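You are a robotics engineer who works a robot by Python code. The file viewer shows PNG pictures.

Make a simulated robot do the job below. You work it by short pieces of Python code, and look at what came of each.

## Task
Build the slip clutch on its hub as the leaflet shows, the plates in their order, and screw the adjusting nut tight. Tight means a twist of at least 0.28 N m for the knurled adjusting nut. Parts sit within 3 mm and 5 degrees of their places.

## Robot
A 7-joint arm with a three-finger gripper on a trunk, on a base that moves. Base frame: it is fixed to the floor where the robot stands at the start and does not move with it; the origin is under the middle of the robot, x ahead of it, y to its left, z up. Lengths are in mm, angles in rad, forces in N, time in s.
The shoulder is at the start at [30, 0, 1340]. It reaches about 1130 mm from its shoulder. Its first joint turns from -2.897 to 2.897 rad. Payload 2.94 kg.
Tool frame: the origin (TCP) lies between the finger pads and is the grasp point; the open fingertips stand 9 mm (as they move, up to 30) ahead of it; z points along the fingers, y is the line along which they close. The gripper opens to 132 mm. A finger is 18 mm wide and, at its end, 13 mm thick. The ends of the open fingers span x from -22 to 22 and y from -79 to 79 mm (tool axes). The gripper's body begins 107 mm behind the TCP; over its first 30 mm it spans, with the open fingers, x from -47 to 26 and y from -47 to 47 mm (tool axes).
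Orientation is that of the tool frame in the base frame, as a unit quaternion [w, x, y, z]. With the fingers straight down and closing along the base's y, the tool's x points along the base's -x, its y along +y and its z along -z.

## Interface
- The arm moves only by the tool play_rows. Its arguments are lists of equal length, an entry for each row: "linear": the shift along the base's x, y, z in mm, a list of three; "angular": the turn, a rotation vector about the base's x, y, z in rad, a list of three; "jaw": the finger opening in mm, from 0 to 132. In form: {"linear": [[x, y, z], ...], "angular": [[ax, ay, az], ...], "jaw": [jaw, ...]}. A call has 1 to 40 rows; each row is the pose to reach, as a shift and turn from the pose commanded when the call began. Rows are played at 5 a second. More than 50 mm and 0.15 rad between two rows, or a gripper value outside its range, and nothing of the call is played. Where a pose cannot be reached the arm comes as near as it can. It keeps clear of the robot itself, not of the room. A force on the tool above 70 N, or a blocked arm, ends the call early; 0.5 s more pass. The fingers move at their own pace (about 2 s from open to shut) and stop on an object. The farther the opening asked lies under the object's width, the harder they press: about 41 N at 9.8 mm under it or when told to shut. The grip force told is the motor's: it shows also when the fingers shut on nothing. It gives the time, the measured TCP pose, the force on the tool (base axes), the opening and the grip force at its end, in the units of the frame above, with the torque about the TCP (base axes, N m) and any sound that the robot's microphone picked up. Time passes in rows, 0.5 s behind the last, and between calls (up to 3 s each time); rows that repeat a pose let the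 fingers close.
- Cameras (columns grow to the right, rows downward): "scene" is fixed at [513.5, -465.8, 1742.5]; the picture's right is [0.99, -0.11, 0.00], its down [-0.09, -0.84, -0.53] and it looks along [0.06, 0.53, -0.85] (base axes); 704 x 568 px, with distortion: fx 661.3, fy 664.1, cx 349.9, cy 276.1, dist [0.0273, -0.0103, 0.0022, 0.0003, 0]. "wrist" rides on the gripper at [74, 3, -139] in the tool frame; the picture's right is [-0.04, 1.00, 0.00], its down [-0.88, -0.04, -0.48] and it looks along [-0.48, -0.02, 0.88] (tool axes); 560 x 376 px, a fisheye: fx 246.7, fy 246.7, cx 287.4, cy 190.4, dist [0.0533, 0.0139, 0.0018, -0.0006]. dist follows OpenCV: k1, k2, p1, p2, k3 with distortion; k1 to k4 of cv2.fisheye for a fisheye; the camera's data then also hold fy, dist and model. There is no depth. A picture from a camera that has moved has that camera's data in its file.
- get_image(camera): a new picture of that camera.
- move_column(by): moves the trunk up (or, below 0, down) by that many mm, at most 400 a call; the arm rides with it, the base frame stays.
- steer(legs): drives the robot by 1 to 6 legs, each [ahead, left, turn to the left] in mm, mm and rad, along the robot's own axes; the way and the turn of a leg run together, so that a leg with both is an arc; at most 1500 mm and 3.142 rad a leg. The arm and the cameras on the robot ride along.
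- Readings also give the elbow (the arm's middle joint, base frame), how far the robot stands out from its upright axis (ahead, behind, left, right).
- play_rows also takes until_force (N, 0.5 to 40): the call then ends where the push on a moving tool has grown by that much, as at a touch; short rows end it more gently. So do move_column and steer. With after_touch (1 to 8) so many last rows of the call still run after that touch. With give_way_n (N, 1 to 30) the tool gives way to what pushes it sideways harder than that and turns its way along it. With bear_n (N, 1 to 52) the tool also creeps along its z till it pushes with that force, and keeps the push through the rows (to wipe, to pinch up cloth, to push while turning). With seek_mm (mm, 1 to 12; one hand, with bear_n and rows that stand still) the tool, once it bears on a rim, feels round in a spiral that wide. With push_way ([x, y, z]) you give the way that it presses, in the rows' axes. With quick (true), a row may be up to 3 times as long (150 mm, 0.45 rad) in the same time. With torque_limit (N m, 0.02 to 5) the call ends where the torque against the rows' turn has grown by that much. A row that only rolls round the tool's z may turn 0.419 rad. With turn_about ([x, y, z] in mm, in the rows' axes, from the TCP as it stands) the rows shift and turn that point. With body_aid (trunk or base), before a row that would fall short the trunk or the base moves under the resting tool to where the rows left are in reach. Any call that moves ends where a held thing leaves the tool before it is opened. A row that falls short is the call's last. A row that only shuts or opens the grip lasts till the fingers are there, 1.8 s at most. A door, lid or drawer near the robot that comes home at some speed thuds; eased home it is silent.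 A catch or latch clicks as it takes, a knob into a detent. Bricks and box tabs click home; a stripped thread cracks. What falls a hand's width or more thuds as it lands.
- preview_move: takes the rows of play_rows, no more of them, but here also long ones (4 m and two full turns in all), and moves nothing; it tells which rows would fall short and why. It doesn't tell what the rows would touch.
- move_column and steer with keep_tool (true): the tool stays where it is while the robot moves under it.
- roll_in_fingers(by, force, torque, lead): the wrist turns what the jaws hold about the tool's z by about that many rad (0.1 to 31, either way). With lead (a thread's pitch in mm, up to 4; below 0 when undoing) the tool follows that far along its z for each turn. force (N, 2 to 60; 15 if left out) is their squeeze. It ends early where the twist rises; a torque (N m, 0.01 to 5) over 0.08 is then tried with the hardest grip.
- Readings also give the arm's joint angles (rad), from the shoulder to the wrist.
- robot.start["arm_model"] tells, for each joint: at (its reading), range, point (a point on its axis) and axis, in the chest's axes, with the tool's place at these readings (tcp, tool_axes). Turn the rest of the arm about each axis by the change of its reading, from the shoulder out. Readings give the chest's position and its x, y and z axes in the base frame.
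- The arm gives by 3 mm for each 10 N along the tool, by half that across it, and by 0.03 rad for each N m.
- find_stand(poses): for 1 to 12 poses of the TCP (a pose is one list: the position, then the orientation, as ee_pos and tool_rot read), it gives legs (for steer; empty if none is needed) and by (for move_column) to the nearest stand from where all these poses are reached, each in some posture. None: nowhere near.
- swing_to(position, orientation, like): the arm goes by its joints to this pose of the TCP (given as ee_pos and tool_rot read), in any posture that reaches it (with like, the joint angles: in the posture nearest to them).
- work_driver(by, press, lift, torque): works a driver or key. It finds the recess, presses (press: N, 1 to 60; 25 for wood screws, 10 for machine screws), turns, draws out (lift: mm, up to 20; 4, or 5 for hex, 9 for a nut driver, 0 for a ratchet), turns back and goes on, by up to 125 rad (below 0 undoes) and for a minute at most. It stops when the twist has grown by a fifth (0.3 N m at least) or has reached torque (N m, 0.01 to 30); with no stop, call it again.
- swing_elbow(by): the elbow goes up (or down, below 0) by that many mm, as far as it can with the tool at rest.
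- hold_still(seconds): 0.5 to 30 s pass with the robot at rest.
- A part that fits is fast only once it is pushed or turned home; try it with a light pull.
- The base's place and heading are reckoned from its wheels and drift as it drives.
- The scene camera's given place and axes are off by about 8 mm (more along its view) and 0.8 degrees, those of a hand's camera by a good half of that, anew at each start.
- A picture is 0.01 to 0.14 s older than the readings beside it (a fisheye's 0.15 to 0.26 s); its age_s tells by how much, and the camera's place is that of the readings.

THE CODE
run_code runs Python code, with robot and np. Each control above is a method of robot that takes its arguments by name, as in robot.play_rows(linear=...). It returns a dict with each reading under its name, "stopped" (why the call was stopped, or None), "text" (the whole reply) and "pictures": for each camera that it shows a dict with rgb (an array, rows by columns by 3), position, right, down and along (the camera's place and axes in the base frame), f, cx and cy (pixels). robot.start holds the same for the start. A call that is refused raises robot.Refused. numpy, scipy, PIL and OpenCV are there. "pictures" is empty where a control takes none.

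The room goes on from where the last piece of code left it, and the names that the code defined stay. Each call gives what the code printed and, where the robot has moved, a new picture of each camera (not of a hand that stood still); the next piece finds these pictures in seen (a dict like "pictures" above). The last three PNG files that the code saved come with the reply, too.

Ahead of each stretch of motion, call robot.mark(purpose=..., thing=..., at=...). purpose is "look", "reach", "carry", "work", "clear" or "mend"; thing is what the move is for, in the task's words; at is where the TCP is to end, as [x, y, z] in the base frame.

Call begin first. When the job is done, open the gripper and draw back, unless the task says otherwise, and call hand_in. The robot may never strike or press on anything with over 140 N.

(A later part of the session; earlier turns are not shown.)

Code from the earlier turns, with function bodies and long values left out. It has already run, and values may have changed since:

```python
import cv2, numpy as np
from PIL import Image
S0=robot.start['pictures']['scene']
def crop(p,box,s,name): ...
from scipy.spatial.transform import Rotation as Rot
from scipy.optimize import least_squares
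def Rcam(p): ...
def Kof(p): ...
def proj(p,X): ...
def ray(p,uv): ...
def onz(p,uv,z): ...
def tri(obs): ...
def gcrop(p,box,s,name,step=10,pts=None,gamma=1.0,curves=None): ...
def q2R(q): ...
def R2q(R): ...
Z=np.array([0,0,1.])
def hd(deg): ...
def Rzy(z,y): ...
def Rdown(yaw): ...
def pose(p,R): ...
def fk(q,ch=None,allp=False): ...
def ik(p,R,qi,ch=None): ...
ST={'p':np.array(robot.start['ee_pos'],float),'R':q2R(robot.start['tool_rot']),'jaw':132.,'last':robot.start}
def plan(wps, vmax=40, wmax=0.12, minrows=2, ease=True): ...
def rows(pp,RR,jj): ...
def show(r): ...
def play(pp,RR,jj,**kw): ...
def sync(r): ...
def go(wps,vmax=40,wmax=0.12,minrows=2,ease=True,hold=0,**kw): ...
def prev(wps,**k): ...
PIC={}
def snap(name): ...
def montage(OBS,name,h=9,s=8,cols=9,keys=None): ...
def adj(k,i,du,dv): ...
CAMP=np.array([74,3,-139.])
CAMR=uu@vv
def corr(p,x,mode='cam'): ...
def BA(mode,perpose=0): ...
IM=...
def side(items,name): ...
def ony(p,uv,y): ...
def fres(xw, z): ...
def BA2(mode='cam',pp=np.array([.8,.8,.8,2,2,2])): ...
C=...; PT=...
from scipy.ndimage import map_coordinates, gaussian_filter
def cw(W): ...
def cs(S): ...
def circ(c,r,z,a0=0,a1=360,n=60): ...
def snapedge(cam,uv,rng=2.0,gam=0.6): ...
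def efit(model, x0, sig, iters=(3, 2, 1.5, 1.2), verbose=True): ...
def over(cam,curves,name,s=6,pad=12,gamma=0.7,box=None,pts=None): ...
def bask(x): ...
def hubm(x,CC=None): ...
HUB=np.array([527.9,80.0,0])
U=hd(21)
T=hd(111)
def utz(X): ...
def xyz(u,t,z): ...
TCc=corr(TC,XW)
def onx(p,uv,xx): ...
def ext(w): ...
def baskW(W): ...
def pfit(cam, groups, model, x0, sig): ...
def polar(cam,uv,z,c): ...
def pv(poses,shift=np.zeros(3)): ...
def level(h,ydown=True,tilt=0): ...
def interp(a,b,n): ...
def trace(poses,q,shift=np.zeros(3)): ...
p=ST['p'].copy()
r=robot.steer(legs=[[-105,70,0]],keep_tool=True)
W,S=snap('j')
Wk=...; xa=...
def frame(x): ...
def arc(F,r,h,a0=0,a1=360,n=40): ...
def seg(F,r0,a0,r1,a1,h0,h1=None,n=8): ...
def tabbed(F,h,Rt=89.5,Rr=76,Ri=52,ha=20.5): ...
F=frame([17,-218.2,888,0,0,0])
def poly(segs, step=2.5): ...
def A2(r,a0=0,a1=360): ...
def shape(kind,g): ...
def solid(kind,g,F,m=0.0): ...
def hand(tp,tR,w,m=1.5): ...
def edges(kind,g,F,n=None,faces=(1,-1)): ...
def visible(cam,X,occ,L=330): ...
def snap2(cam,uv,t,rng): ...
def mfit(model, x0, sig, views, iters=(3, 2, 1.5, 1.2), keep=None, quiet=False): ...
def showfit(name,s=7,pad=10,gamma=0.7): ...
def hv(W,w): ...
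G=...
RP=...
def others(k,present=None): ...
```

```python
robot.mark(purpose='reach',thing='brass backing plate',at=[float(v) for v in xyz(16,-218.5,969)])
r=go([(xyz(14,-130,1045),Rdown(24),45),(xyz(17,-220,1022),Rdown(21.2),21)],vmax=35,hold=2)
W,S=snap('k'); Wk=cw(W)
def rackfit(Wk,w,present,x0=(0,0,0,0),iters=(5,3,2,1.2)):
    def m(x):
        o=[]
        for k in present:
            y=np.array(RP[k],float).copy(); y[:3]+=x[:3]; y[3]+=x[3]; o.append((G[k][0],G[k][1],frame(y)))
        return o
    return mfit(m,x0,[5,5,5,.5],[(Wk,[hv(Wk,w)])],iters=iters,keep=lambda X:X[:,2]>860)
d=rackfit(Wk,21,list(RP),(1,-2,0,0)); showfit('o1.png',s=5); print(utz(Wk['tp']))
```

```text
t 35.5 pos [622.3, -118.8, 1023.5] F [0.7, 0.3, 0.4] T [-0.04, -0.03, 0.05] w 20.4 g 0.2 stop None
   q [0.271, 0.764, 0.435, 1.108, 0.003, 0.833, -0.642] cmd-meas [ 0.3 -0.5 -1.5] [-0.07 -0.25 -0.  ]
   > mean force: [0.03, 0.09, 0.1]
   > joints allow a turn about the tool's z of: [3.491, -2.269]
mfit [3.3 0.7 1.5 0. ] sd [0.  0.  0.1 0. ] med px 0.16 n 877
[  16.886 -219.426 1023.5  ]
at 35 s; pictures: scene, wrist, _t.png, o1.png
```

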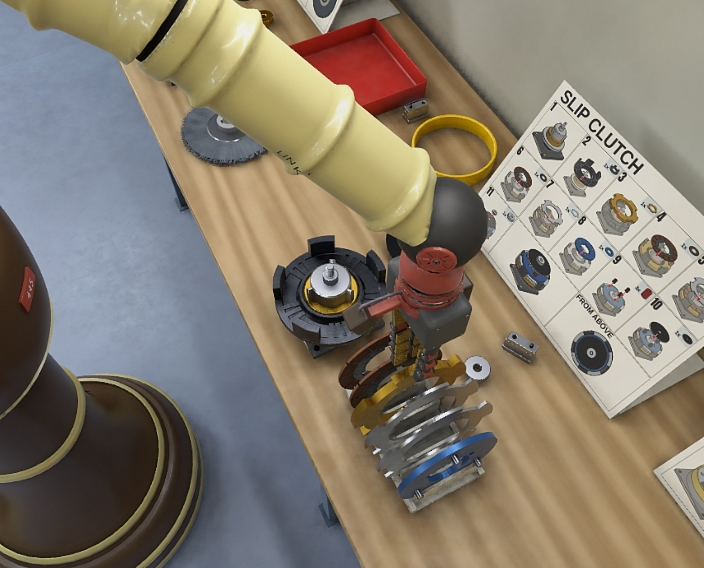

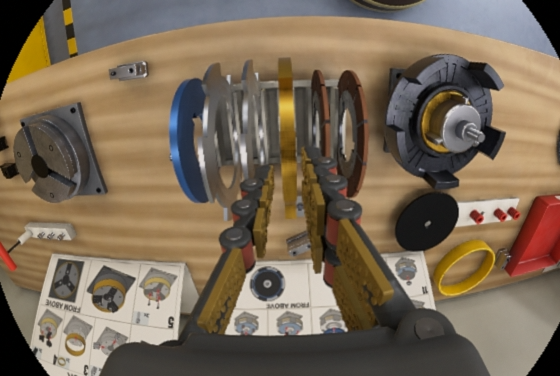

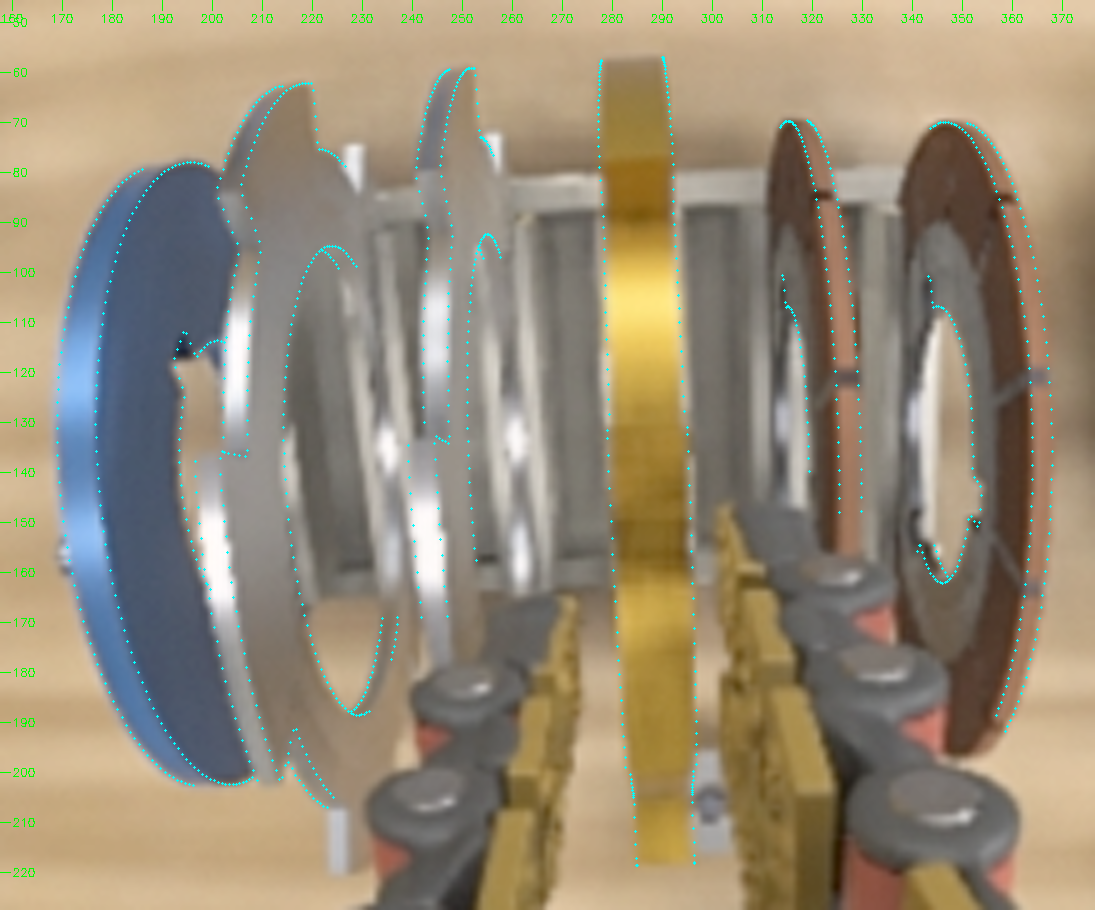

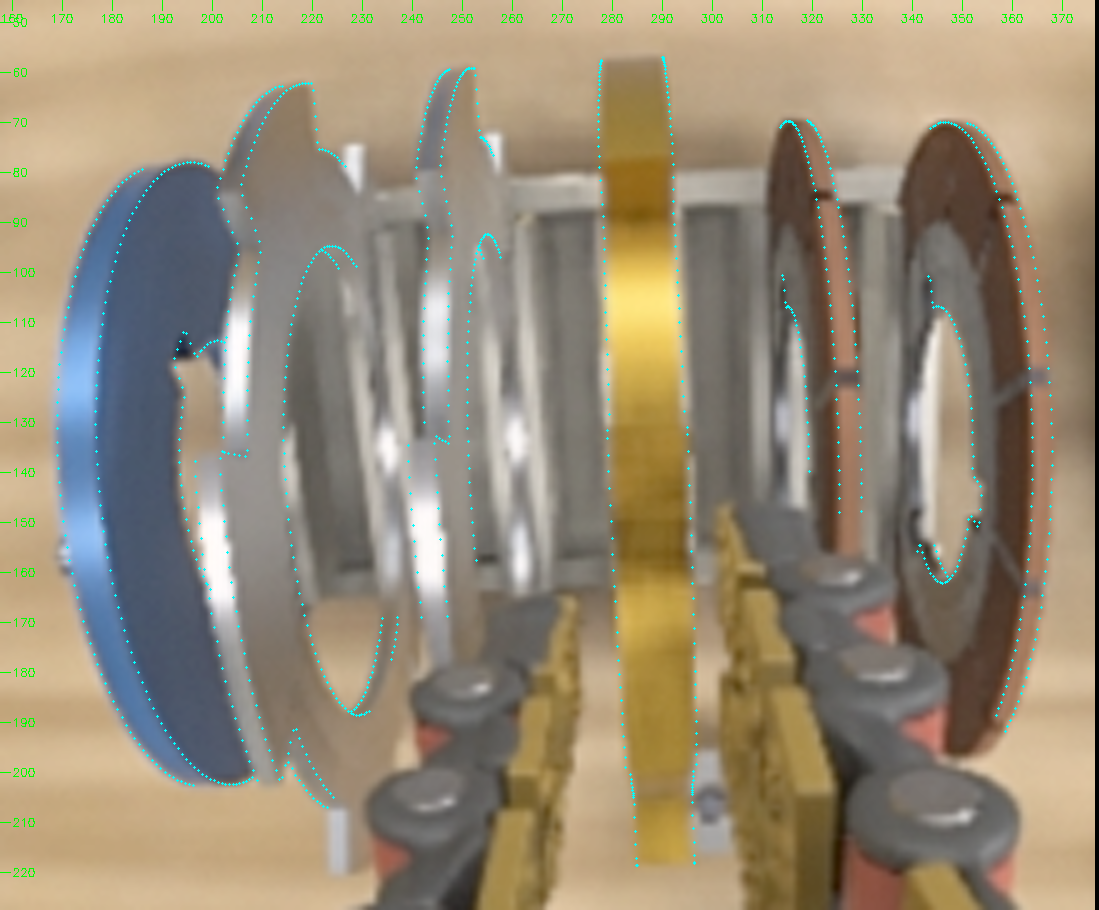

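```python
def snap(name):
    w=robot.get_image(camera='wrist'); s=robot.get_image(camera='scene')
    W=dict(w['pictures']['wrist']); uu,_,vv=np.linalg.svd(Rcam(W)); Rc=uu@vv
    W['tR']=Rc.T@CAMR; W['tp']=np.array(W['position'])-W['tR']@CAMP; W['w']=ST['last']['gripper_width']
    PIC[name]=(W,dict(s['pictures']['scene'])); return PIC[name]
W,S=snap('k'); Wk=cw(W); print(utz(W['tp']),Rot.from_matrix(W['tR']@Rdown(21.2).T).as_rotvec()*57.3)
print(onx(TCc,(272.5,164.5),8.6),onx(TCc,(301.5,146),21.6),ext(20.4))
def Rhp(h,phi):
    # tool x level; phi = degrees below level; finger pair underneath
    c,s=np.cos(np.radians(phi)),np.sin(np.radians(phi)); return Rzy(hd(h)*c-Z*s,-Z*c-hd(h)*s)
print(Rot.from_matrix(Rhp(-68.8,90)@Rdown(21.2).T).magnitude())
def carrypath(t0):
    return [(xyz(18,t0,1030),Rhp(-68.8,90)),(xyz(12,t0+5,1150),Rhp(-62,88)),(xyz(-20,t0*.75,1150),Rhp(-38,62)),(xyz(-55,t0*.45,1090),Rhp(-18,32)),(xyz(-78,t0*.15,1020),Rhp(6,8)),(xyz(-82,0,975),Rhp(22,0))]
sv=dict(ST); ST['p']=xyz(18,-218,970)
pp,RR,jj=plan(carrypath(-218)+[(xyz(-82,0,878),Rhp(22,4)),(xyz(-135,0,880),Rhp(22,4))]); ST.update(sv)
print(len(pp)); pv(list(zip(pp,RR))[:40]); print(trace(list(zip(pp,RR)),np.array(r['joint angles']))[::2].round(2))
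```

```text
[  17.228 -218.85  1023.604] [0.15  0.296 0.109]
[  8.6   -10.302  30.065] [21.6   10.959 30.441] 29.68395609140178
1.0035552060053298e-16
30
would fall short: row 18, 19, 20, 21, 22, 23, 24, 25, 26, 27, 28, 29, 30 (row 18: joint 3, 5 at its end (1 is at the shoulder); short by 9.0 mm and 0.07 rad; another posture of the arm reaches the last pose; with body_aid the robot looks for a place from which the rows are in reach)
[[  0.27   0.84   0.44   1.06   0.     0.8   -0.64   0.  ]
 [  0.27   0.74   0.42   1.11  -0.     0.87  -0.66   0.  ]
 [  0.26   0.62   0.39   1.16  -0.02   0.96  -0.71   0.  ]
 [  0.23   0.51   0.44   1.27  -0.11   0.81  -0.75   0.  ]
 [  0.19   0.36   0.54   1.42  -0.3    0.58  -0.69   0.  ]
 [  0.14   0.18   0.71   1.52  -0.64   0.39  -0.48   0.  ]
 [  0.12  -0.19   1.24   1.35  -1.14   0.27  -0.08   0.  ]
 [  0.1   -0.48   1.66   1.26  -2.06   0.26   0.74   0.01]
 [  0.1   -0.41   1.66   1.42  -2.81   0.57   1.4    0.  ]
 [  0.02  -0.27   1.66   1.47  -2.86   0.9    1.47  36.33]
 [ -0.08  -0.03   1.66   1.44  -2.86   1.26   1.52  71.03]
 [ -0.16   0.23   1.66   1.33  -2.86   1.55   1.57 105.06]
 [ -0.23   0.95   0.91   1.73  -2.86   2.01   1.69 141.61]
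 [ -0.23   1.27   0.68   1.7   -2.86   2.01   1.68 141.51]
 [ -0.23   1.16   0.95   1.54  -2.86   2.01   1.68 144.14]]
at 35 s; pictures: scene, wrist
```

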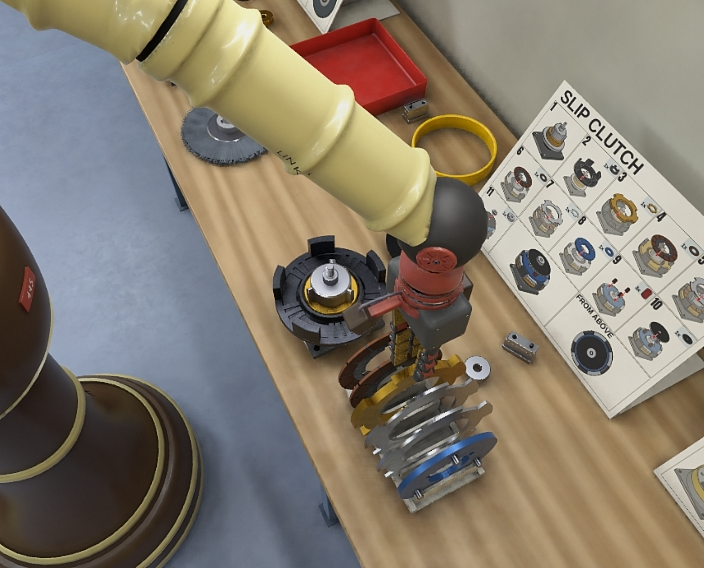

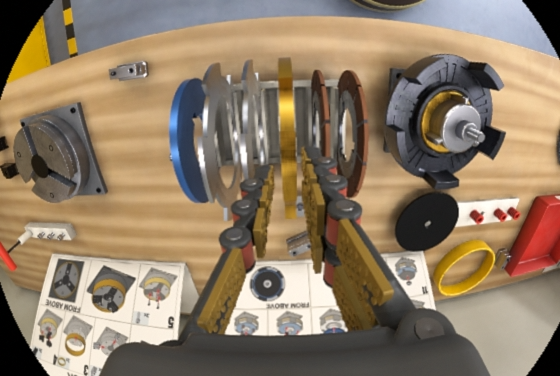

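```python
def inplane(p):
    j=np.array(ST['last']['chest position'])[:2]+np.array([26.2,1.5]); return np.degrees(np.arctan2(p[1]-j[1],p[0]-j[0]))
def carrypath(t0,zc=1160,u0=18,rr=82,hh=22):
    w=[(xyz(u0,t0,zc-90),Rhp(-68.8,90)),(xyz(u0,t0,zc-8),Rhp(-68.8,90)),(xyz(u0-8,t0*.9,zc+14),Rhp(-38,87))]
    for u,f,z,phi in ((-10,.72,zc+2,72),(-28,.6,zc-20,56),(-46,.46,zc-50,40),(-62,.3,1060,23)):
        p=xyz(u,t0*f,z); w.append((p,Rhp(inplane(p),phi)))
    w+=[(xyz(-rr+3,-12,1000),Rhp(hh-8,5)),(xyz(-rr,0,965),Rhp(hh,0))]
    return w
sv=dict(ST); ST['p']=xyz(18,-218,970)
pp,RR,jj=plan(carrypath(-218)+[(xyz(-82,0,878),Rhp(22,4)),(xyz(-135,0,880),Rhp(22,4))]); ST.update(sv)
print(len(pp)); pv(list(zip(pp,RR))[:40]); print(trace(list(zip(pp,RR)),np.array(r['joint angles']))[::2].round(2))
```

```text
32
every row is in reach
[[ 0.27  0.84  0.44  1.06  0.    0.8  -0.64  0.  ]
 [ 0.27  0.74  0.41  1.11  0.    0.88 -0.64  0.  ]
 [ 0.27  0.65  0.37  1.13  0.    1.   -0.64  0.  ]
 [ 0.26  0.61  0.37  1.15 -0.01  1.   -0.81  0.  ]
 [ 0.25  0.56  0.38  1.2  -0.02  0.97 -1.02  0.  ]
 [ 0.24  0.47  0.43  1.29 -0.03  0.85 -1.22  0.  ]
 [ 0.22  0.35  0.5   1.42 -0.03  0.64 -1.4   0.  ]
 [ 0.22  0.23  0.59  1.57  0.01  0.38 -1.58  0.  ]
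 [ 0.2   0.14  0.65  1.78 -0.1  -0.05 -1.47  0.01]
 [ 0.18  0.09  0.82  1.89 -0.01 -0.49 -1.56  0.  ]
 [ 0.15  0.15  1.02  1.87 -0.01 -0.96 -1.57  0.  ]
 [ 0.19  0.27  1.18  1.76 -0.16 -1.32 -1.57  0.  ]
 [ 0.29  0.42  1.28  1.6  -0.44 -1.55 -1.62  0.  ]
 [ 0.4   0.63  1.32  1.37 -0.74 -1.68 -1.69  0.  ]
 [ 0.42  0.89  1.28  1.16 -0.8  -1.66 -1.71  0.  ]
 [ 0.51  0.91  1.31  1.16 -0.9  -1.65 -1.75  0.  ]]
at 35 s; pictures: scene, wrist
```

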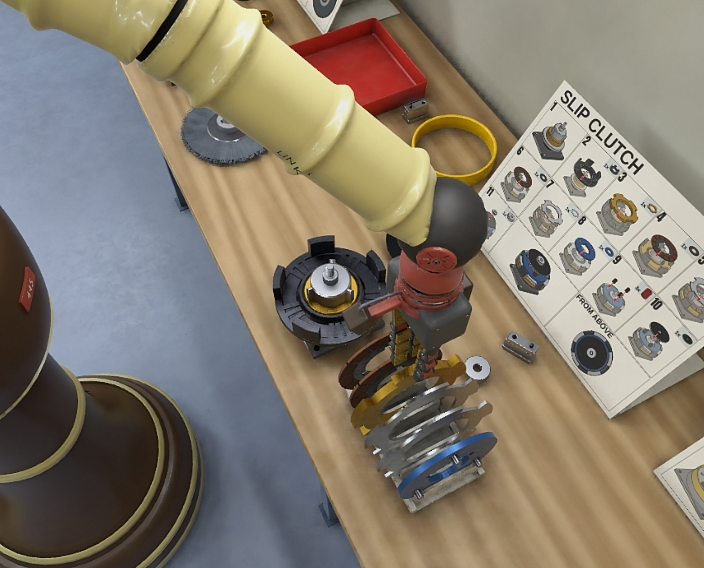

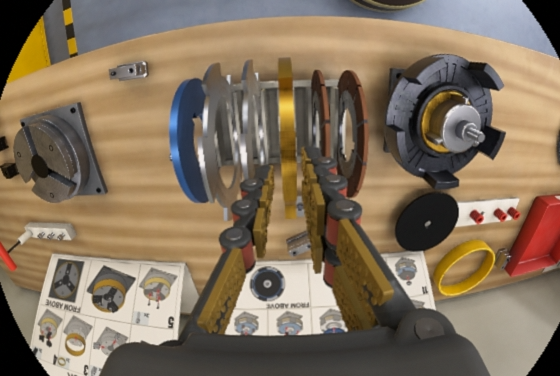

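```python
dl=2.4*U+0.9*T; p=ST['p']+dl
r=go([(p-Z*12,None,21),(p-Z*52.4,None,21)],vmax=12,until_force=8)
if not r['stopped']: r=play([ST['p']]*2,[ST['R']]*2,[0]*2)
W,S=snap('l'); Wl=cw(W); print(utz(W['tp']))
d=rackfit(Wl,12,['fr1','fr2','st1','st2','blue'],d,iters=(3,2,1.2))
gcrop(W,(200,40,380,300),4.5,'o1.png',gamma=.7)
```

```text
t 38.1 pos [623.3, -117.8, 970.3] F [0.1, -0.5, 0.5] T [0.04, -0.01, 0.02] w 20.4 g 0.0 stop None
   q [0.267, 0.848, 0.449, 1.066, 0.005, 0.778, -0.641] cmd-meas [ 1.2  0.2 -0.7] [-0.18 -0.27 -0.  ]
   > joints allow a turn about the tool's z of: [3.491, -2.269]
t 39.4 pos [622.8, -117.9, 970.5] F [-0.2, -0.5, -0.3] T [0.0, -0.02, 0.0] w 12.1 g 41.3 stop None
   q [0.269, 0.841, 0.452, 1.073, 0.007, 0.766, -0.644] cmd-meas [ 1.7  0.3 -0.9] [-0.18  0.32 -0.12]
   > mean force: [-0.32, -0.23, -0.03]
   > joints allow a turn about the tool's z of: [3.491, -2.269]
[  18.486 -218.256  970.306]
mfit [3.9 0.  1.5 0. ] sd [0. 0. 0. 0.] med px 0.17 n 795
at 39 s; pictures: scene, wrist, o1.png
```

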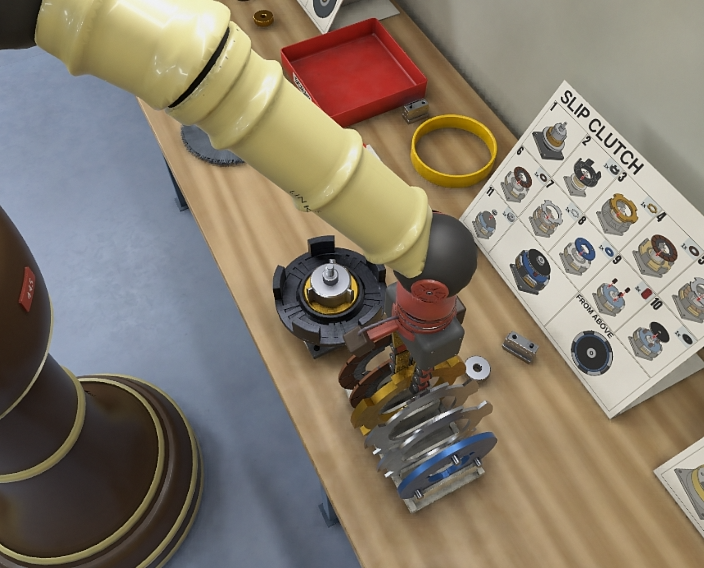

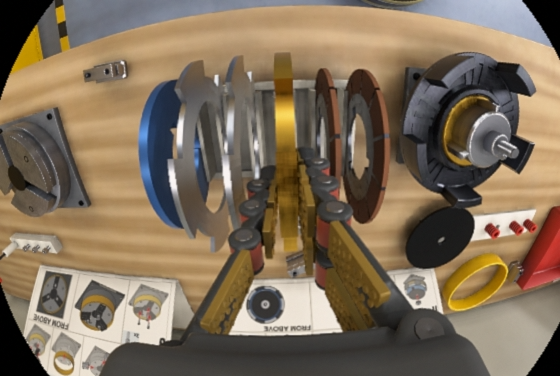

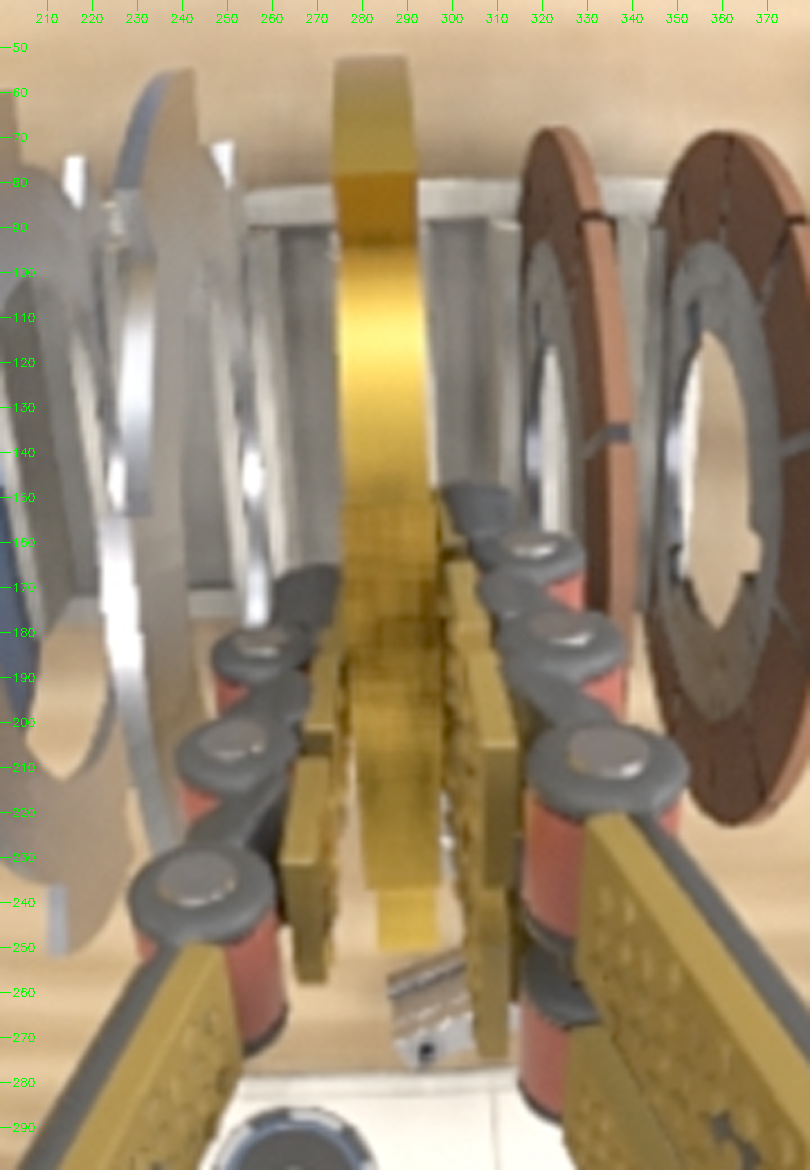

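```python
robot.mark(purpose='carry',thing='brass backing plate',at=[float(v) for v in xyz(-82,0,878)])
u0,t0,_=utz(ST['p']); wp=carrypath(t0,u0=u0)
r=go([(ST['p']+Z*20,None,0)]+wp[:5],vmax=30,wmax=0.10,hold=2)
W,S=snap('m'); gcrop(W,(200,20,380,300),4.5,'o1.png',gamma=.7)
```

```text
t 44.5 pos [549.6, -52.2, 1141.0] F [0.7, -0.1, -11.5] T [0.08, 0.45, -0.01] w 12.1 g 40.6 stop None
   q [0.197, 0.094, 0.714, 1.731, -0.047, 0.021, -1.517] cmd-meas [-0.7 -0.6 -1. ] [-0.19 -0.95  0.16]
   > mean force: [-0.15, 0.38, -11.46]
   > joints allow a turn about the tool's z of: [6.283, -4.189]
at 44 s; pictures: scene, wrist, o1.png
```

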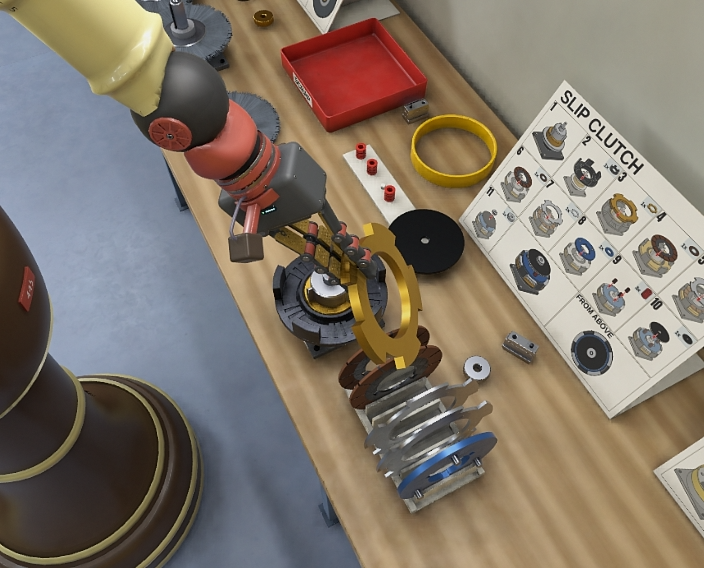

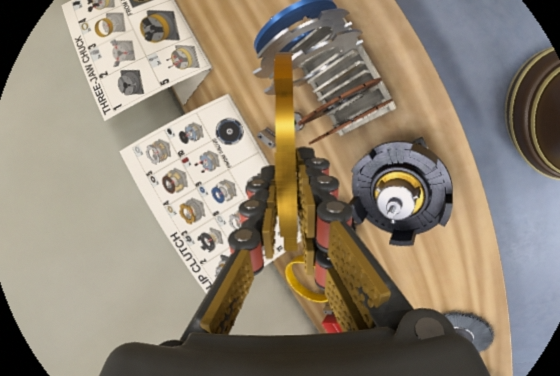

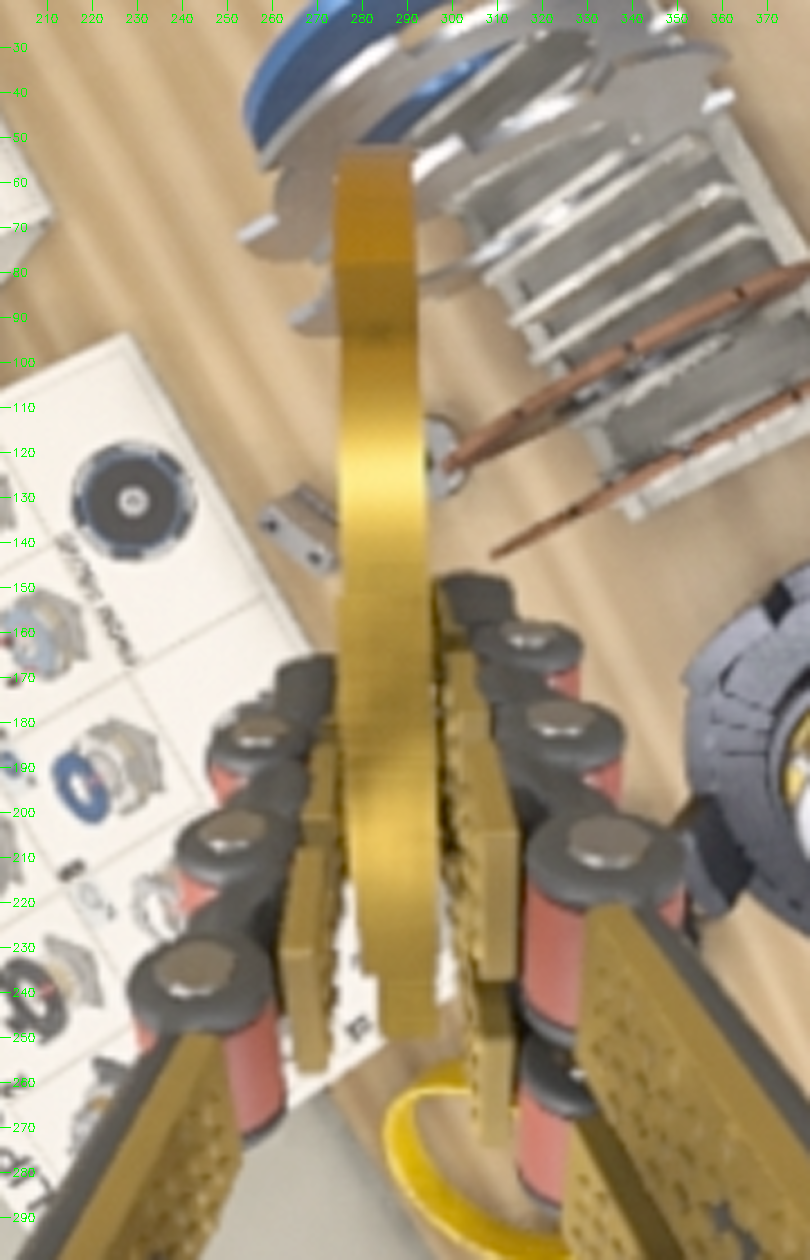

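```python
rest=wp[5:-1]+[(xyz(-80,-1,962),Rhp(22.5,-1))]
prev(rest,vmax=30,wmax=0.10)
r=go(rest,vmax=30,wmax=0.10,hold=2)
W,S=snap('n'); gcrop(W,(200,20,480,300),4.5,'o1.png',gamma=.7); gcrop(S,(170,190,420,380),5,'o2.png',gamma=.7)
```

```text
15 every row is in reach
t 48.1 pos [452.1, 51.2, 962.6] F [-0.5, -0.3, -11.1] T [-0.35, 0.81, 0.02] w 12.1 g 41.7 stop None
   q [0.419, 0.572, 1.386, 1.321, -0.815, -1.669, -1.677] cmd-meas [ 1.5 -0.8 -0.6] [ 0.56 -0.95 -0.05]
   > mean force: [-0.09, -0.06, -11.84]
   > joints allow a turn about the tool's z of: [4.712, -1.396]
at 48 s; pictures: scene, wrist, o1.png, o2.png
```

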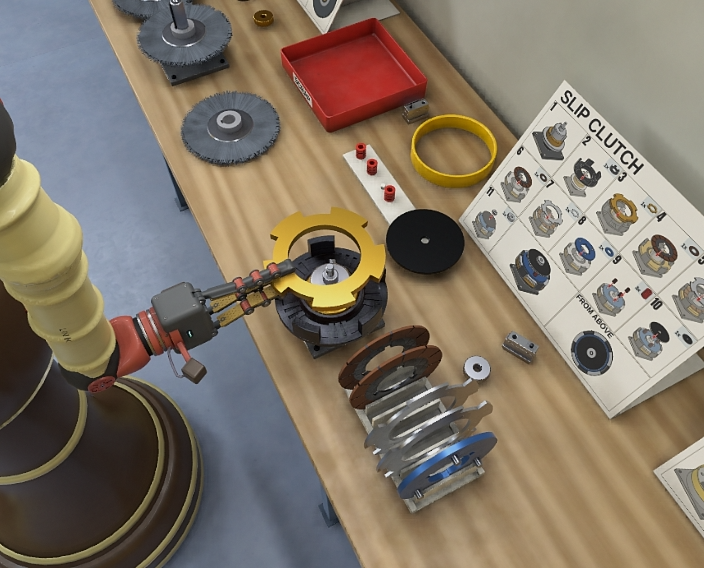

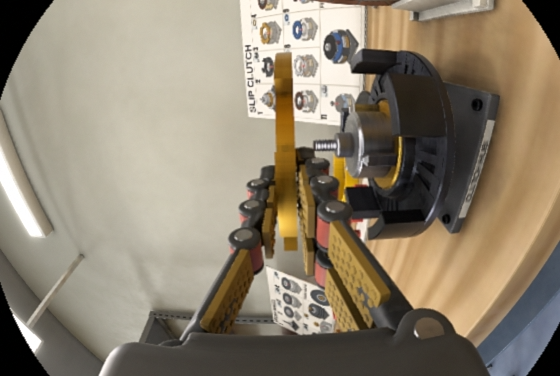

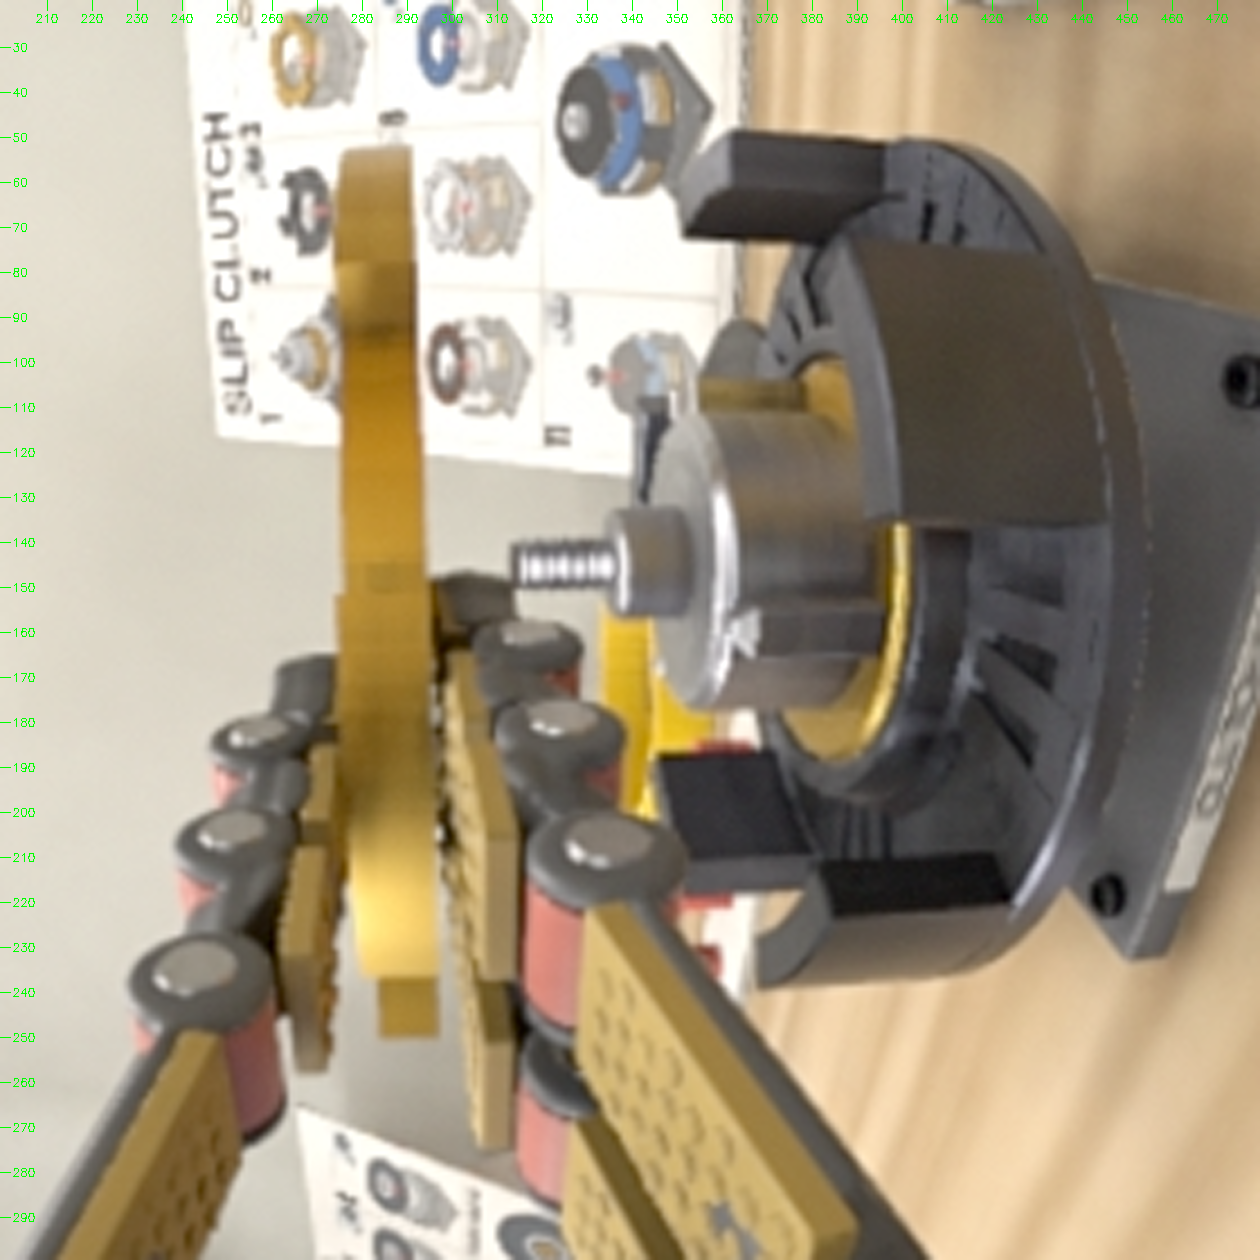

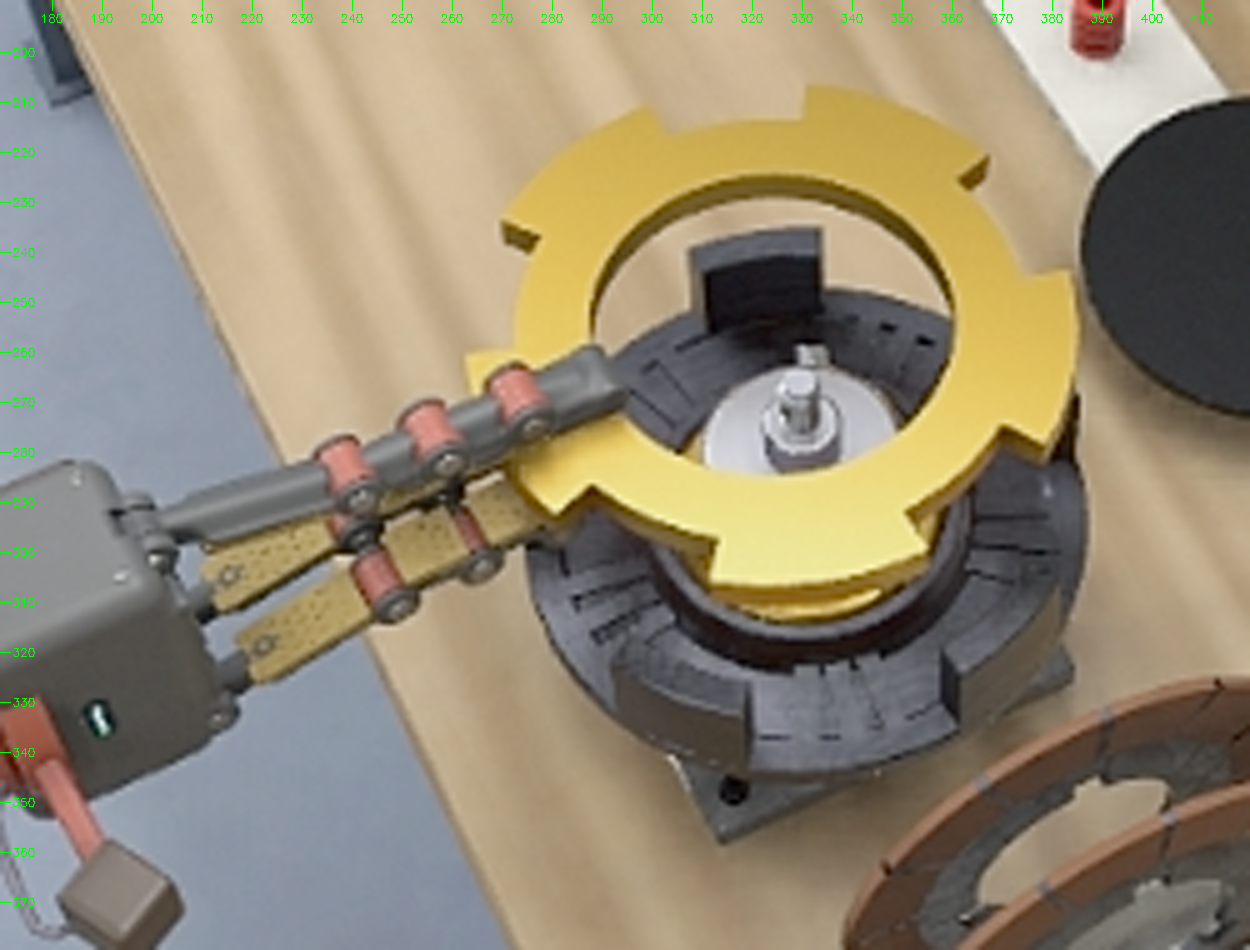

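```python
def flat(x,y,z,head,rx=0,ry=0):
    R=Rot.from_rotvec(np.radians([rx,ry,0])).as_matrix()@Rot.from_euler('z',head,degrees=True).as_matrix(); return np.array([x,y,z],float),R
def cyl(Ro,Ri,z0,z1,c,faces=(1,-1)): return ('ring',[Ro,Ri,z1-z0],flat(c[0],c[1],(z0+z1)/2,0),faces)
def mfit2(model,cams,x0,sig,iters=(3,2,1.5,1.2),occ=None,quiet=False,use=None):
    # model(x)->parts; cams(x)-> list of cams; occ(x)-> list (per cam) of occluder lists; use: per cam indices of parts that give edges
    x0=np.array(x0,float);x=x0.copy();sig=np.array(sig,float)
    cn=[edges(*m[:3])[2] for m in model(x)]
    def E(x):
        o=[edges(*m[:3],n=c,faces=m[3] if len(m)>3 else (1,-1)) for m,c in zip(model(x),cn)]; return np.vstack([a[0] for a in o]),np.vstack([a[1] for a in o]),np.concatenate([np.full(len(a[0]),i) for i,a in enumerate(o)])
    for rng in iters:
        X,TT,ID=E(x); D=[]; self_=[solid(*m[:3],m=-0.05) for m in model(x)]; oc=occ(x) if occ else None
        for i,cam in enumerate(cams(x)):
            v=np.ones(len(X),bool) if use is None or use[i] is None else np.isin(ID,use[i])
            v[v]=visible(cam,X[v],self_+(oc[i] if oc else []),L=260)
            uv=proj(cam,X[v]); t=proj(cam,X[v]+TT[v]*.5)-uv; t/=np.linalg.norm(t,axis=1)[:,None]+1e-9
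            key=id(cam['rgb'])
            if key in GC: cam['_g']=GC[key][1]
            D.append((v,)+snap2(cam,uv,t,rng)); GC[key]=(cam['rgb'],cam['_g'])
        def f(x):
            X=E(x)[0]; return np.r_[np.concatenate([((proj(c,X[v])-e)*n).sum(1)*w/0.4 for c,(v,e,n,w) in zip(cams(x),D)]),(x-x0)/sig*1.0]
        n0=sum(len(d[3]) for d in D)
        def loss(z):
            o=np.vstack([z,np.ones_like(z),np.zeros_like(z)]); o[0,:n0]=np.log1p(z[:n0]);o[1,:n0]=1/(1+z[:n0]);o[2,:n0]=-1/(1+z[:n0])**2; return o
        r=least_squares(f,x,loss=loss,max_nfev=15); x=r.x
    ww=np.concatenate([d[3] for d in D])
    if not quiet: print('mfit',x.round(1),'\n  sd',np.sqrt(np.diag(np.linalg.pinv(r.jac.T@r.jac))).round(1),'med px',round(np.median(np.abs(r.fun[:len(ww)][ww>.5]))*0.4,2),'n',int((ww>.5).sum()))
    X=E(x)[0]; mfit.vis=[(c,X[d[0]]) for c,d in zip(cams(x),D)]
    return x
GC={}
def shiftcam(W,d,piv):
    # rigid move of camera and tool: d = shift (3), turn in deg (3) about piv
    R=Rot.from_rotvec(np.radians(d[3:6])).as_matrix(); q=dict(W); f=lambda p:R@(p-piv)+piv+d[:3]
    q['position']=f(W['position']); q['right'],q['down'],q['along']=R@W['right'],R@W['down'],R@W['along']; q['tp']=f(W['tp']); q['tR']=R@W['tR']; return q
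def basem(b):
    cx,cy,head,Ro,Rl,ha,zf,zt,Rc,zc,zb,zh,zs=b; c=(cx,cy)
    return [cyl(Ro,0,zb,zf,c),('lugs',[Ro,Rl,ha,zt-zf],flat(cx,cy,(zt+zf)/2,head),(1,)),cyl(Rc,44.4,zf,zc,c,(1,)),cyl(29.7,0,zc,zh,c,(1,)),cyl(11.3,0,zh,zh+14,c,(1,)),cyl(5,0,zh+14,zs,c,(1,))]
def hubocc(b): return [solid(*cyl(31.8,0,850,b[11]-2.5,b[:2])[:3])]
Wj=cw(PIC['j'][0]);Sj=cs(PIC['j'][1]);Wn=cw(PIC['n'][0]);Sn=cs(PIC['n'][1])
b0=[527.9,80,203,89.5,77.5,14.2,851,883,51,861,843,894.3,931]; piv=HUB+Z*880
camsf=lambda x:[Sj,shiftcam(Wj,x[13:19],piv),shiftcam(Wn,x[19:25],piv)]
xx=mfit2(lambda x:basem(x[:13]),camsf,np.r_[b0,-3,3,0,0,0,0,0,0,0,0,0,0],[1,1,2,1,2,1,3,2,1,2,3,1,1.5,4,4,4,.4,.4,.4,4,4,4,.4,.4,.4],iters=(4,3,2,1.5,1.2),
  occ=lambda x:[hubocc(x)+[hv(c,100 if i<2 else 12) if i else hv(Wj,100)] for i,c in enumerate(camsf(x))])
showfit('o1.png',s=4.5)
```

```text
mfit [527.3  80.6 202.8  90.   78.6  14.4 851.5 884.9  50.  861.5 842.  894.5 931.6  -3.8   3.5  -2.1   0.7  -0.6  -0.1  -0.2   1.6  -3.   -0.7  -0.5   0.3] 
  sd [0.1 0.4 0.1 0.1 0.1 0.1 0.6 0.6 0.1 0.6 0.7 0.6 0.9 0.1 0.3 0.5 0.1 0.1 0.1 0.3 0.3 0.6 0.1 0.1 0.2] med px 0.22 n 1340
at 48 s; pictures: _t.png
```

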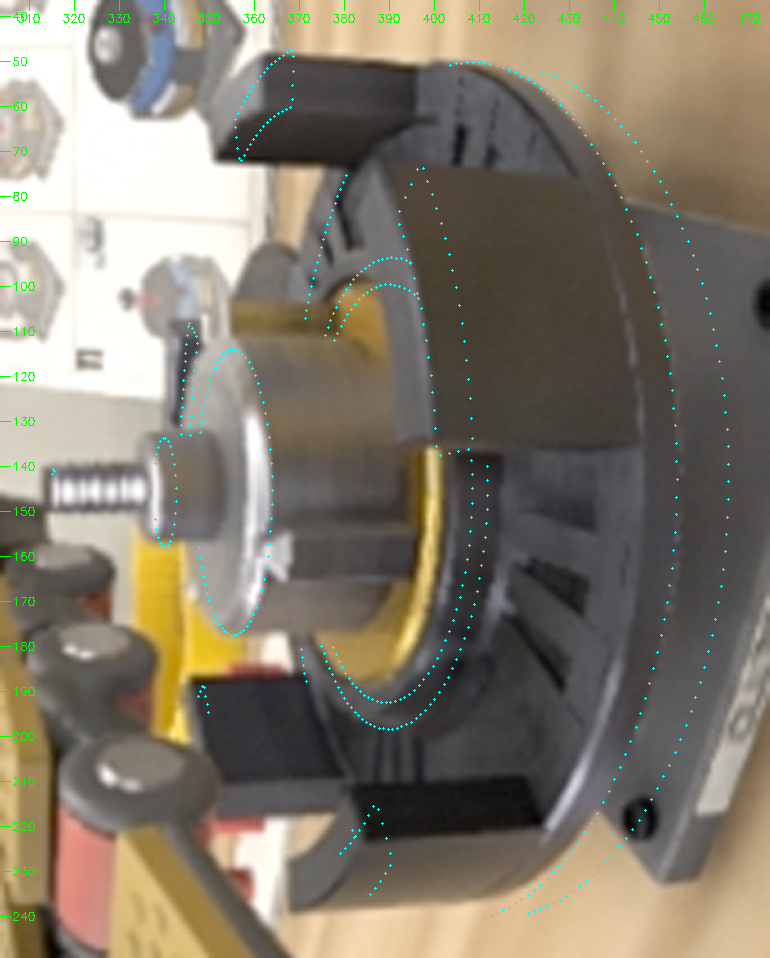

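```python
def gcrop(p,box,s,name,step=10,pts=None,gamma=1.0,curves=None):
    im=p['rgb'] if isinstance(p,dict) else p
    x0,y0,x1,y1=box; sub=im[y0:y1,x0:x1]
    if gamma!=1: sub=(255*(sub/255.)**gamma).astype(np.uint8)
    c=cv2.resize(sub,None,fx=s,fy=s,interpolation=cv2.INTER_CUBIC).copy()
    Tt=lambda u,v:(int(round((u-x0+.5)*s)),int(round((v-y0+.5)*s)))
    if step:
      for u in range((x0//step+1)*step,x1,step):
        a=Tt(u,y0); cv2.line(c,(a[0],0),(a[0],10),(0,255,0),1); cv2.putText(c,str(u),(a[0]-12,22),0,0.38,(0,255,0),1)
      for v in range((y0//step+1)*step,y1,step):
        a=Tt(x0,v); cv2.line(c,(0,a[1]),(10,a[1]),(0,255,0),1); cv2.putText(c,str(v),(12,a[1]+4),0,0.38,(0,255,0),1)
    if pts is not None:
        for u,v in np.array(pts).reshape(-1,2): cv2.circle(c,Tt(u,v),2,(255,0,255),-1)
    if curves is not None:
        for cu in curves:
            for u,v in cu: cv2.circle(c,Tt(u,v),1,(0,255,255),-1)
    if name: Image.fromarray(c).save(name)
    return c
def over(cam,curves,name,s=6,pad=12,gamma=0.7,box=None,pts=None):
    cu=[proj(cam,P) for P in curves]; A=np.vstack(cu); h,w=cam['rgb'].shape[:2]
    if box is None: box=(int(max(0,A[:,0].min()-pad)),int(max(0,A[:,1].min()-pad)),int(min(w,A[:,0].max()+pad)),int(min(h,A[:,1].max()+pad)))
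    s=min(s,1300/(box[2]-box[0]),1200/(box[3]-box[1]))
    return gcrop(cam,box,s,name,curves=cu,gamma=gamma,pts=None if pts is None else proj(cam,pts))
def hcat(ims,name):
    h=max(i.shape[0] for i in ims); im=np.hstack([np.pad(i,((0,h-i.shape[0]),(0,4),(0,0))) for i in ims])
    if im.shape[1]>1700: im=cv2.resize(im,None,fx=1700/im.shape[1],fy=1700/im.shape[1],interpolation=cv2.INTER_AREA)
    Image.fromarray(im).save(name)
def showfit(name,s=7,pad=10,gamma=0.7): hcat([over(c,[X],None,s=s,pad=pad,gamma=gamma) for c,X in mfit.vis],name)
def pol(r,a,z): return np.array([527.5,80.4,z])+r*hd(a)
pn=[(pol(0,0,931),(313.3,145)),(PT['bolt2'],(476,104.5)),(PT['bolt1'],(446,218.3)),(pol(90,224.5,885),(398,135.5)),(pol(90,224.5,851),(444,136)),(pol(90,181.2,885),(384,222.5)),(pol(90,253.3,885),(388.5,73)),(pol(90,181.2,851),(424,220.5))]
r_=least_squares(lambda d:np.r_[np.concatenate([proj(shiftcam(Wn,d,piv),X)[0]-uv for X,uv in pn]),d[:3]/5,d[3:]/.5],np.zeros(6)); print(r_.x,r_.fun.round(1))
b0=[527.5,80.4,203,90,78.5,14.4,851,885,50.5,861.5,842,894.3,931]
xx=mfit2(lambda x:basem(x[:13]),camsf,np.r_[b0,-3,3,0,0,0,0,r_.x],[1,1,2,1,2,1,3,2,1,2,3,.3,1.5,4,4,4,.4,.4,.4,4,4,4,.4,.4,.4],iters=(3,2,1.5,1.2),
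  occ=lambda x:[hubocc(x)+[hv(c,100 if i<2 else 12) if i else hv(Wj,100)] for i,c in enumerate(camsf(x))])
showfit('o1.png',s=4.5)
```

```text
[-6.584 -2.551 -4.79   0.198 -0.582  0.412] [-0.   0.3 -0.5 -0.6 -1.3  0.5  0.7 -0.9  0.5  0.1  0.3  0.6 -0.6  0.5  0.6 -0.  -1.3 -0.5 -1.   0.4 -1.2  0.8]
mfit [527.2  80.5 202.9  90.1  78.7  14.3 851.3 885.1  50.1 861.6 844.2 894.3 930.5  -4.    3.3  -1.7   0.7  -0.6  -0.   -4.7  -0.7  -6.4  -0.2   0.   -0.2] 
  sd [0.1 0.2 0.1 0.1 0.1 0.1 0.3 0.3 0.1 0.3 0.3 0.3 0.4 0.1 0.2 0.3 0.1 0.1 0.1 0.2 0.2 0.3 0.1 0.1 0.2] med px 0.25 n 1559
at 48 s; pictures: o1.png
```

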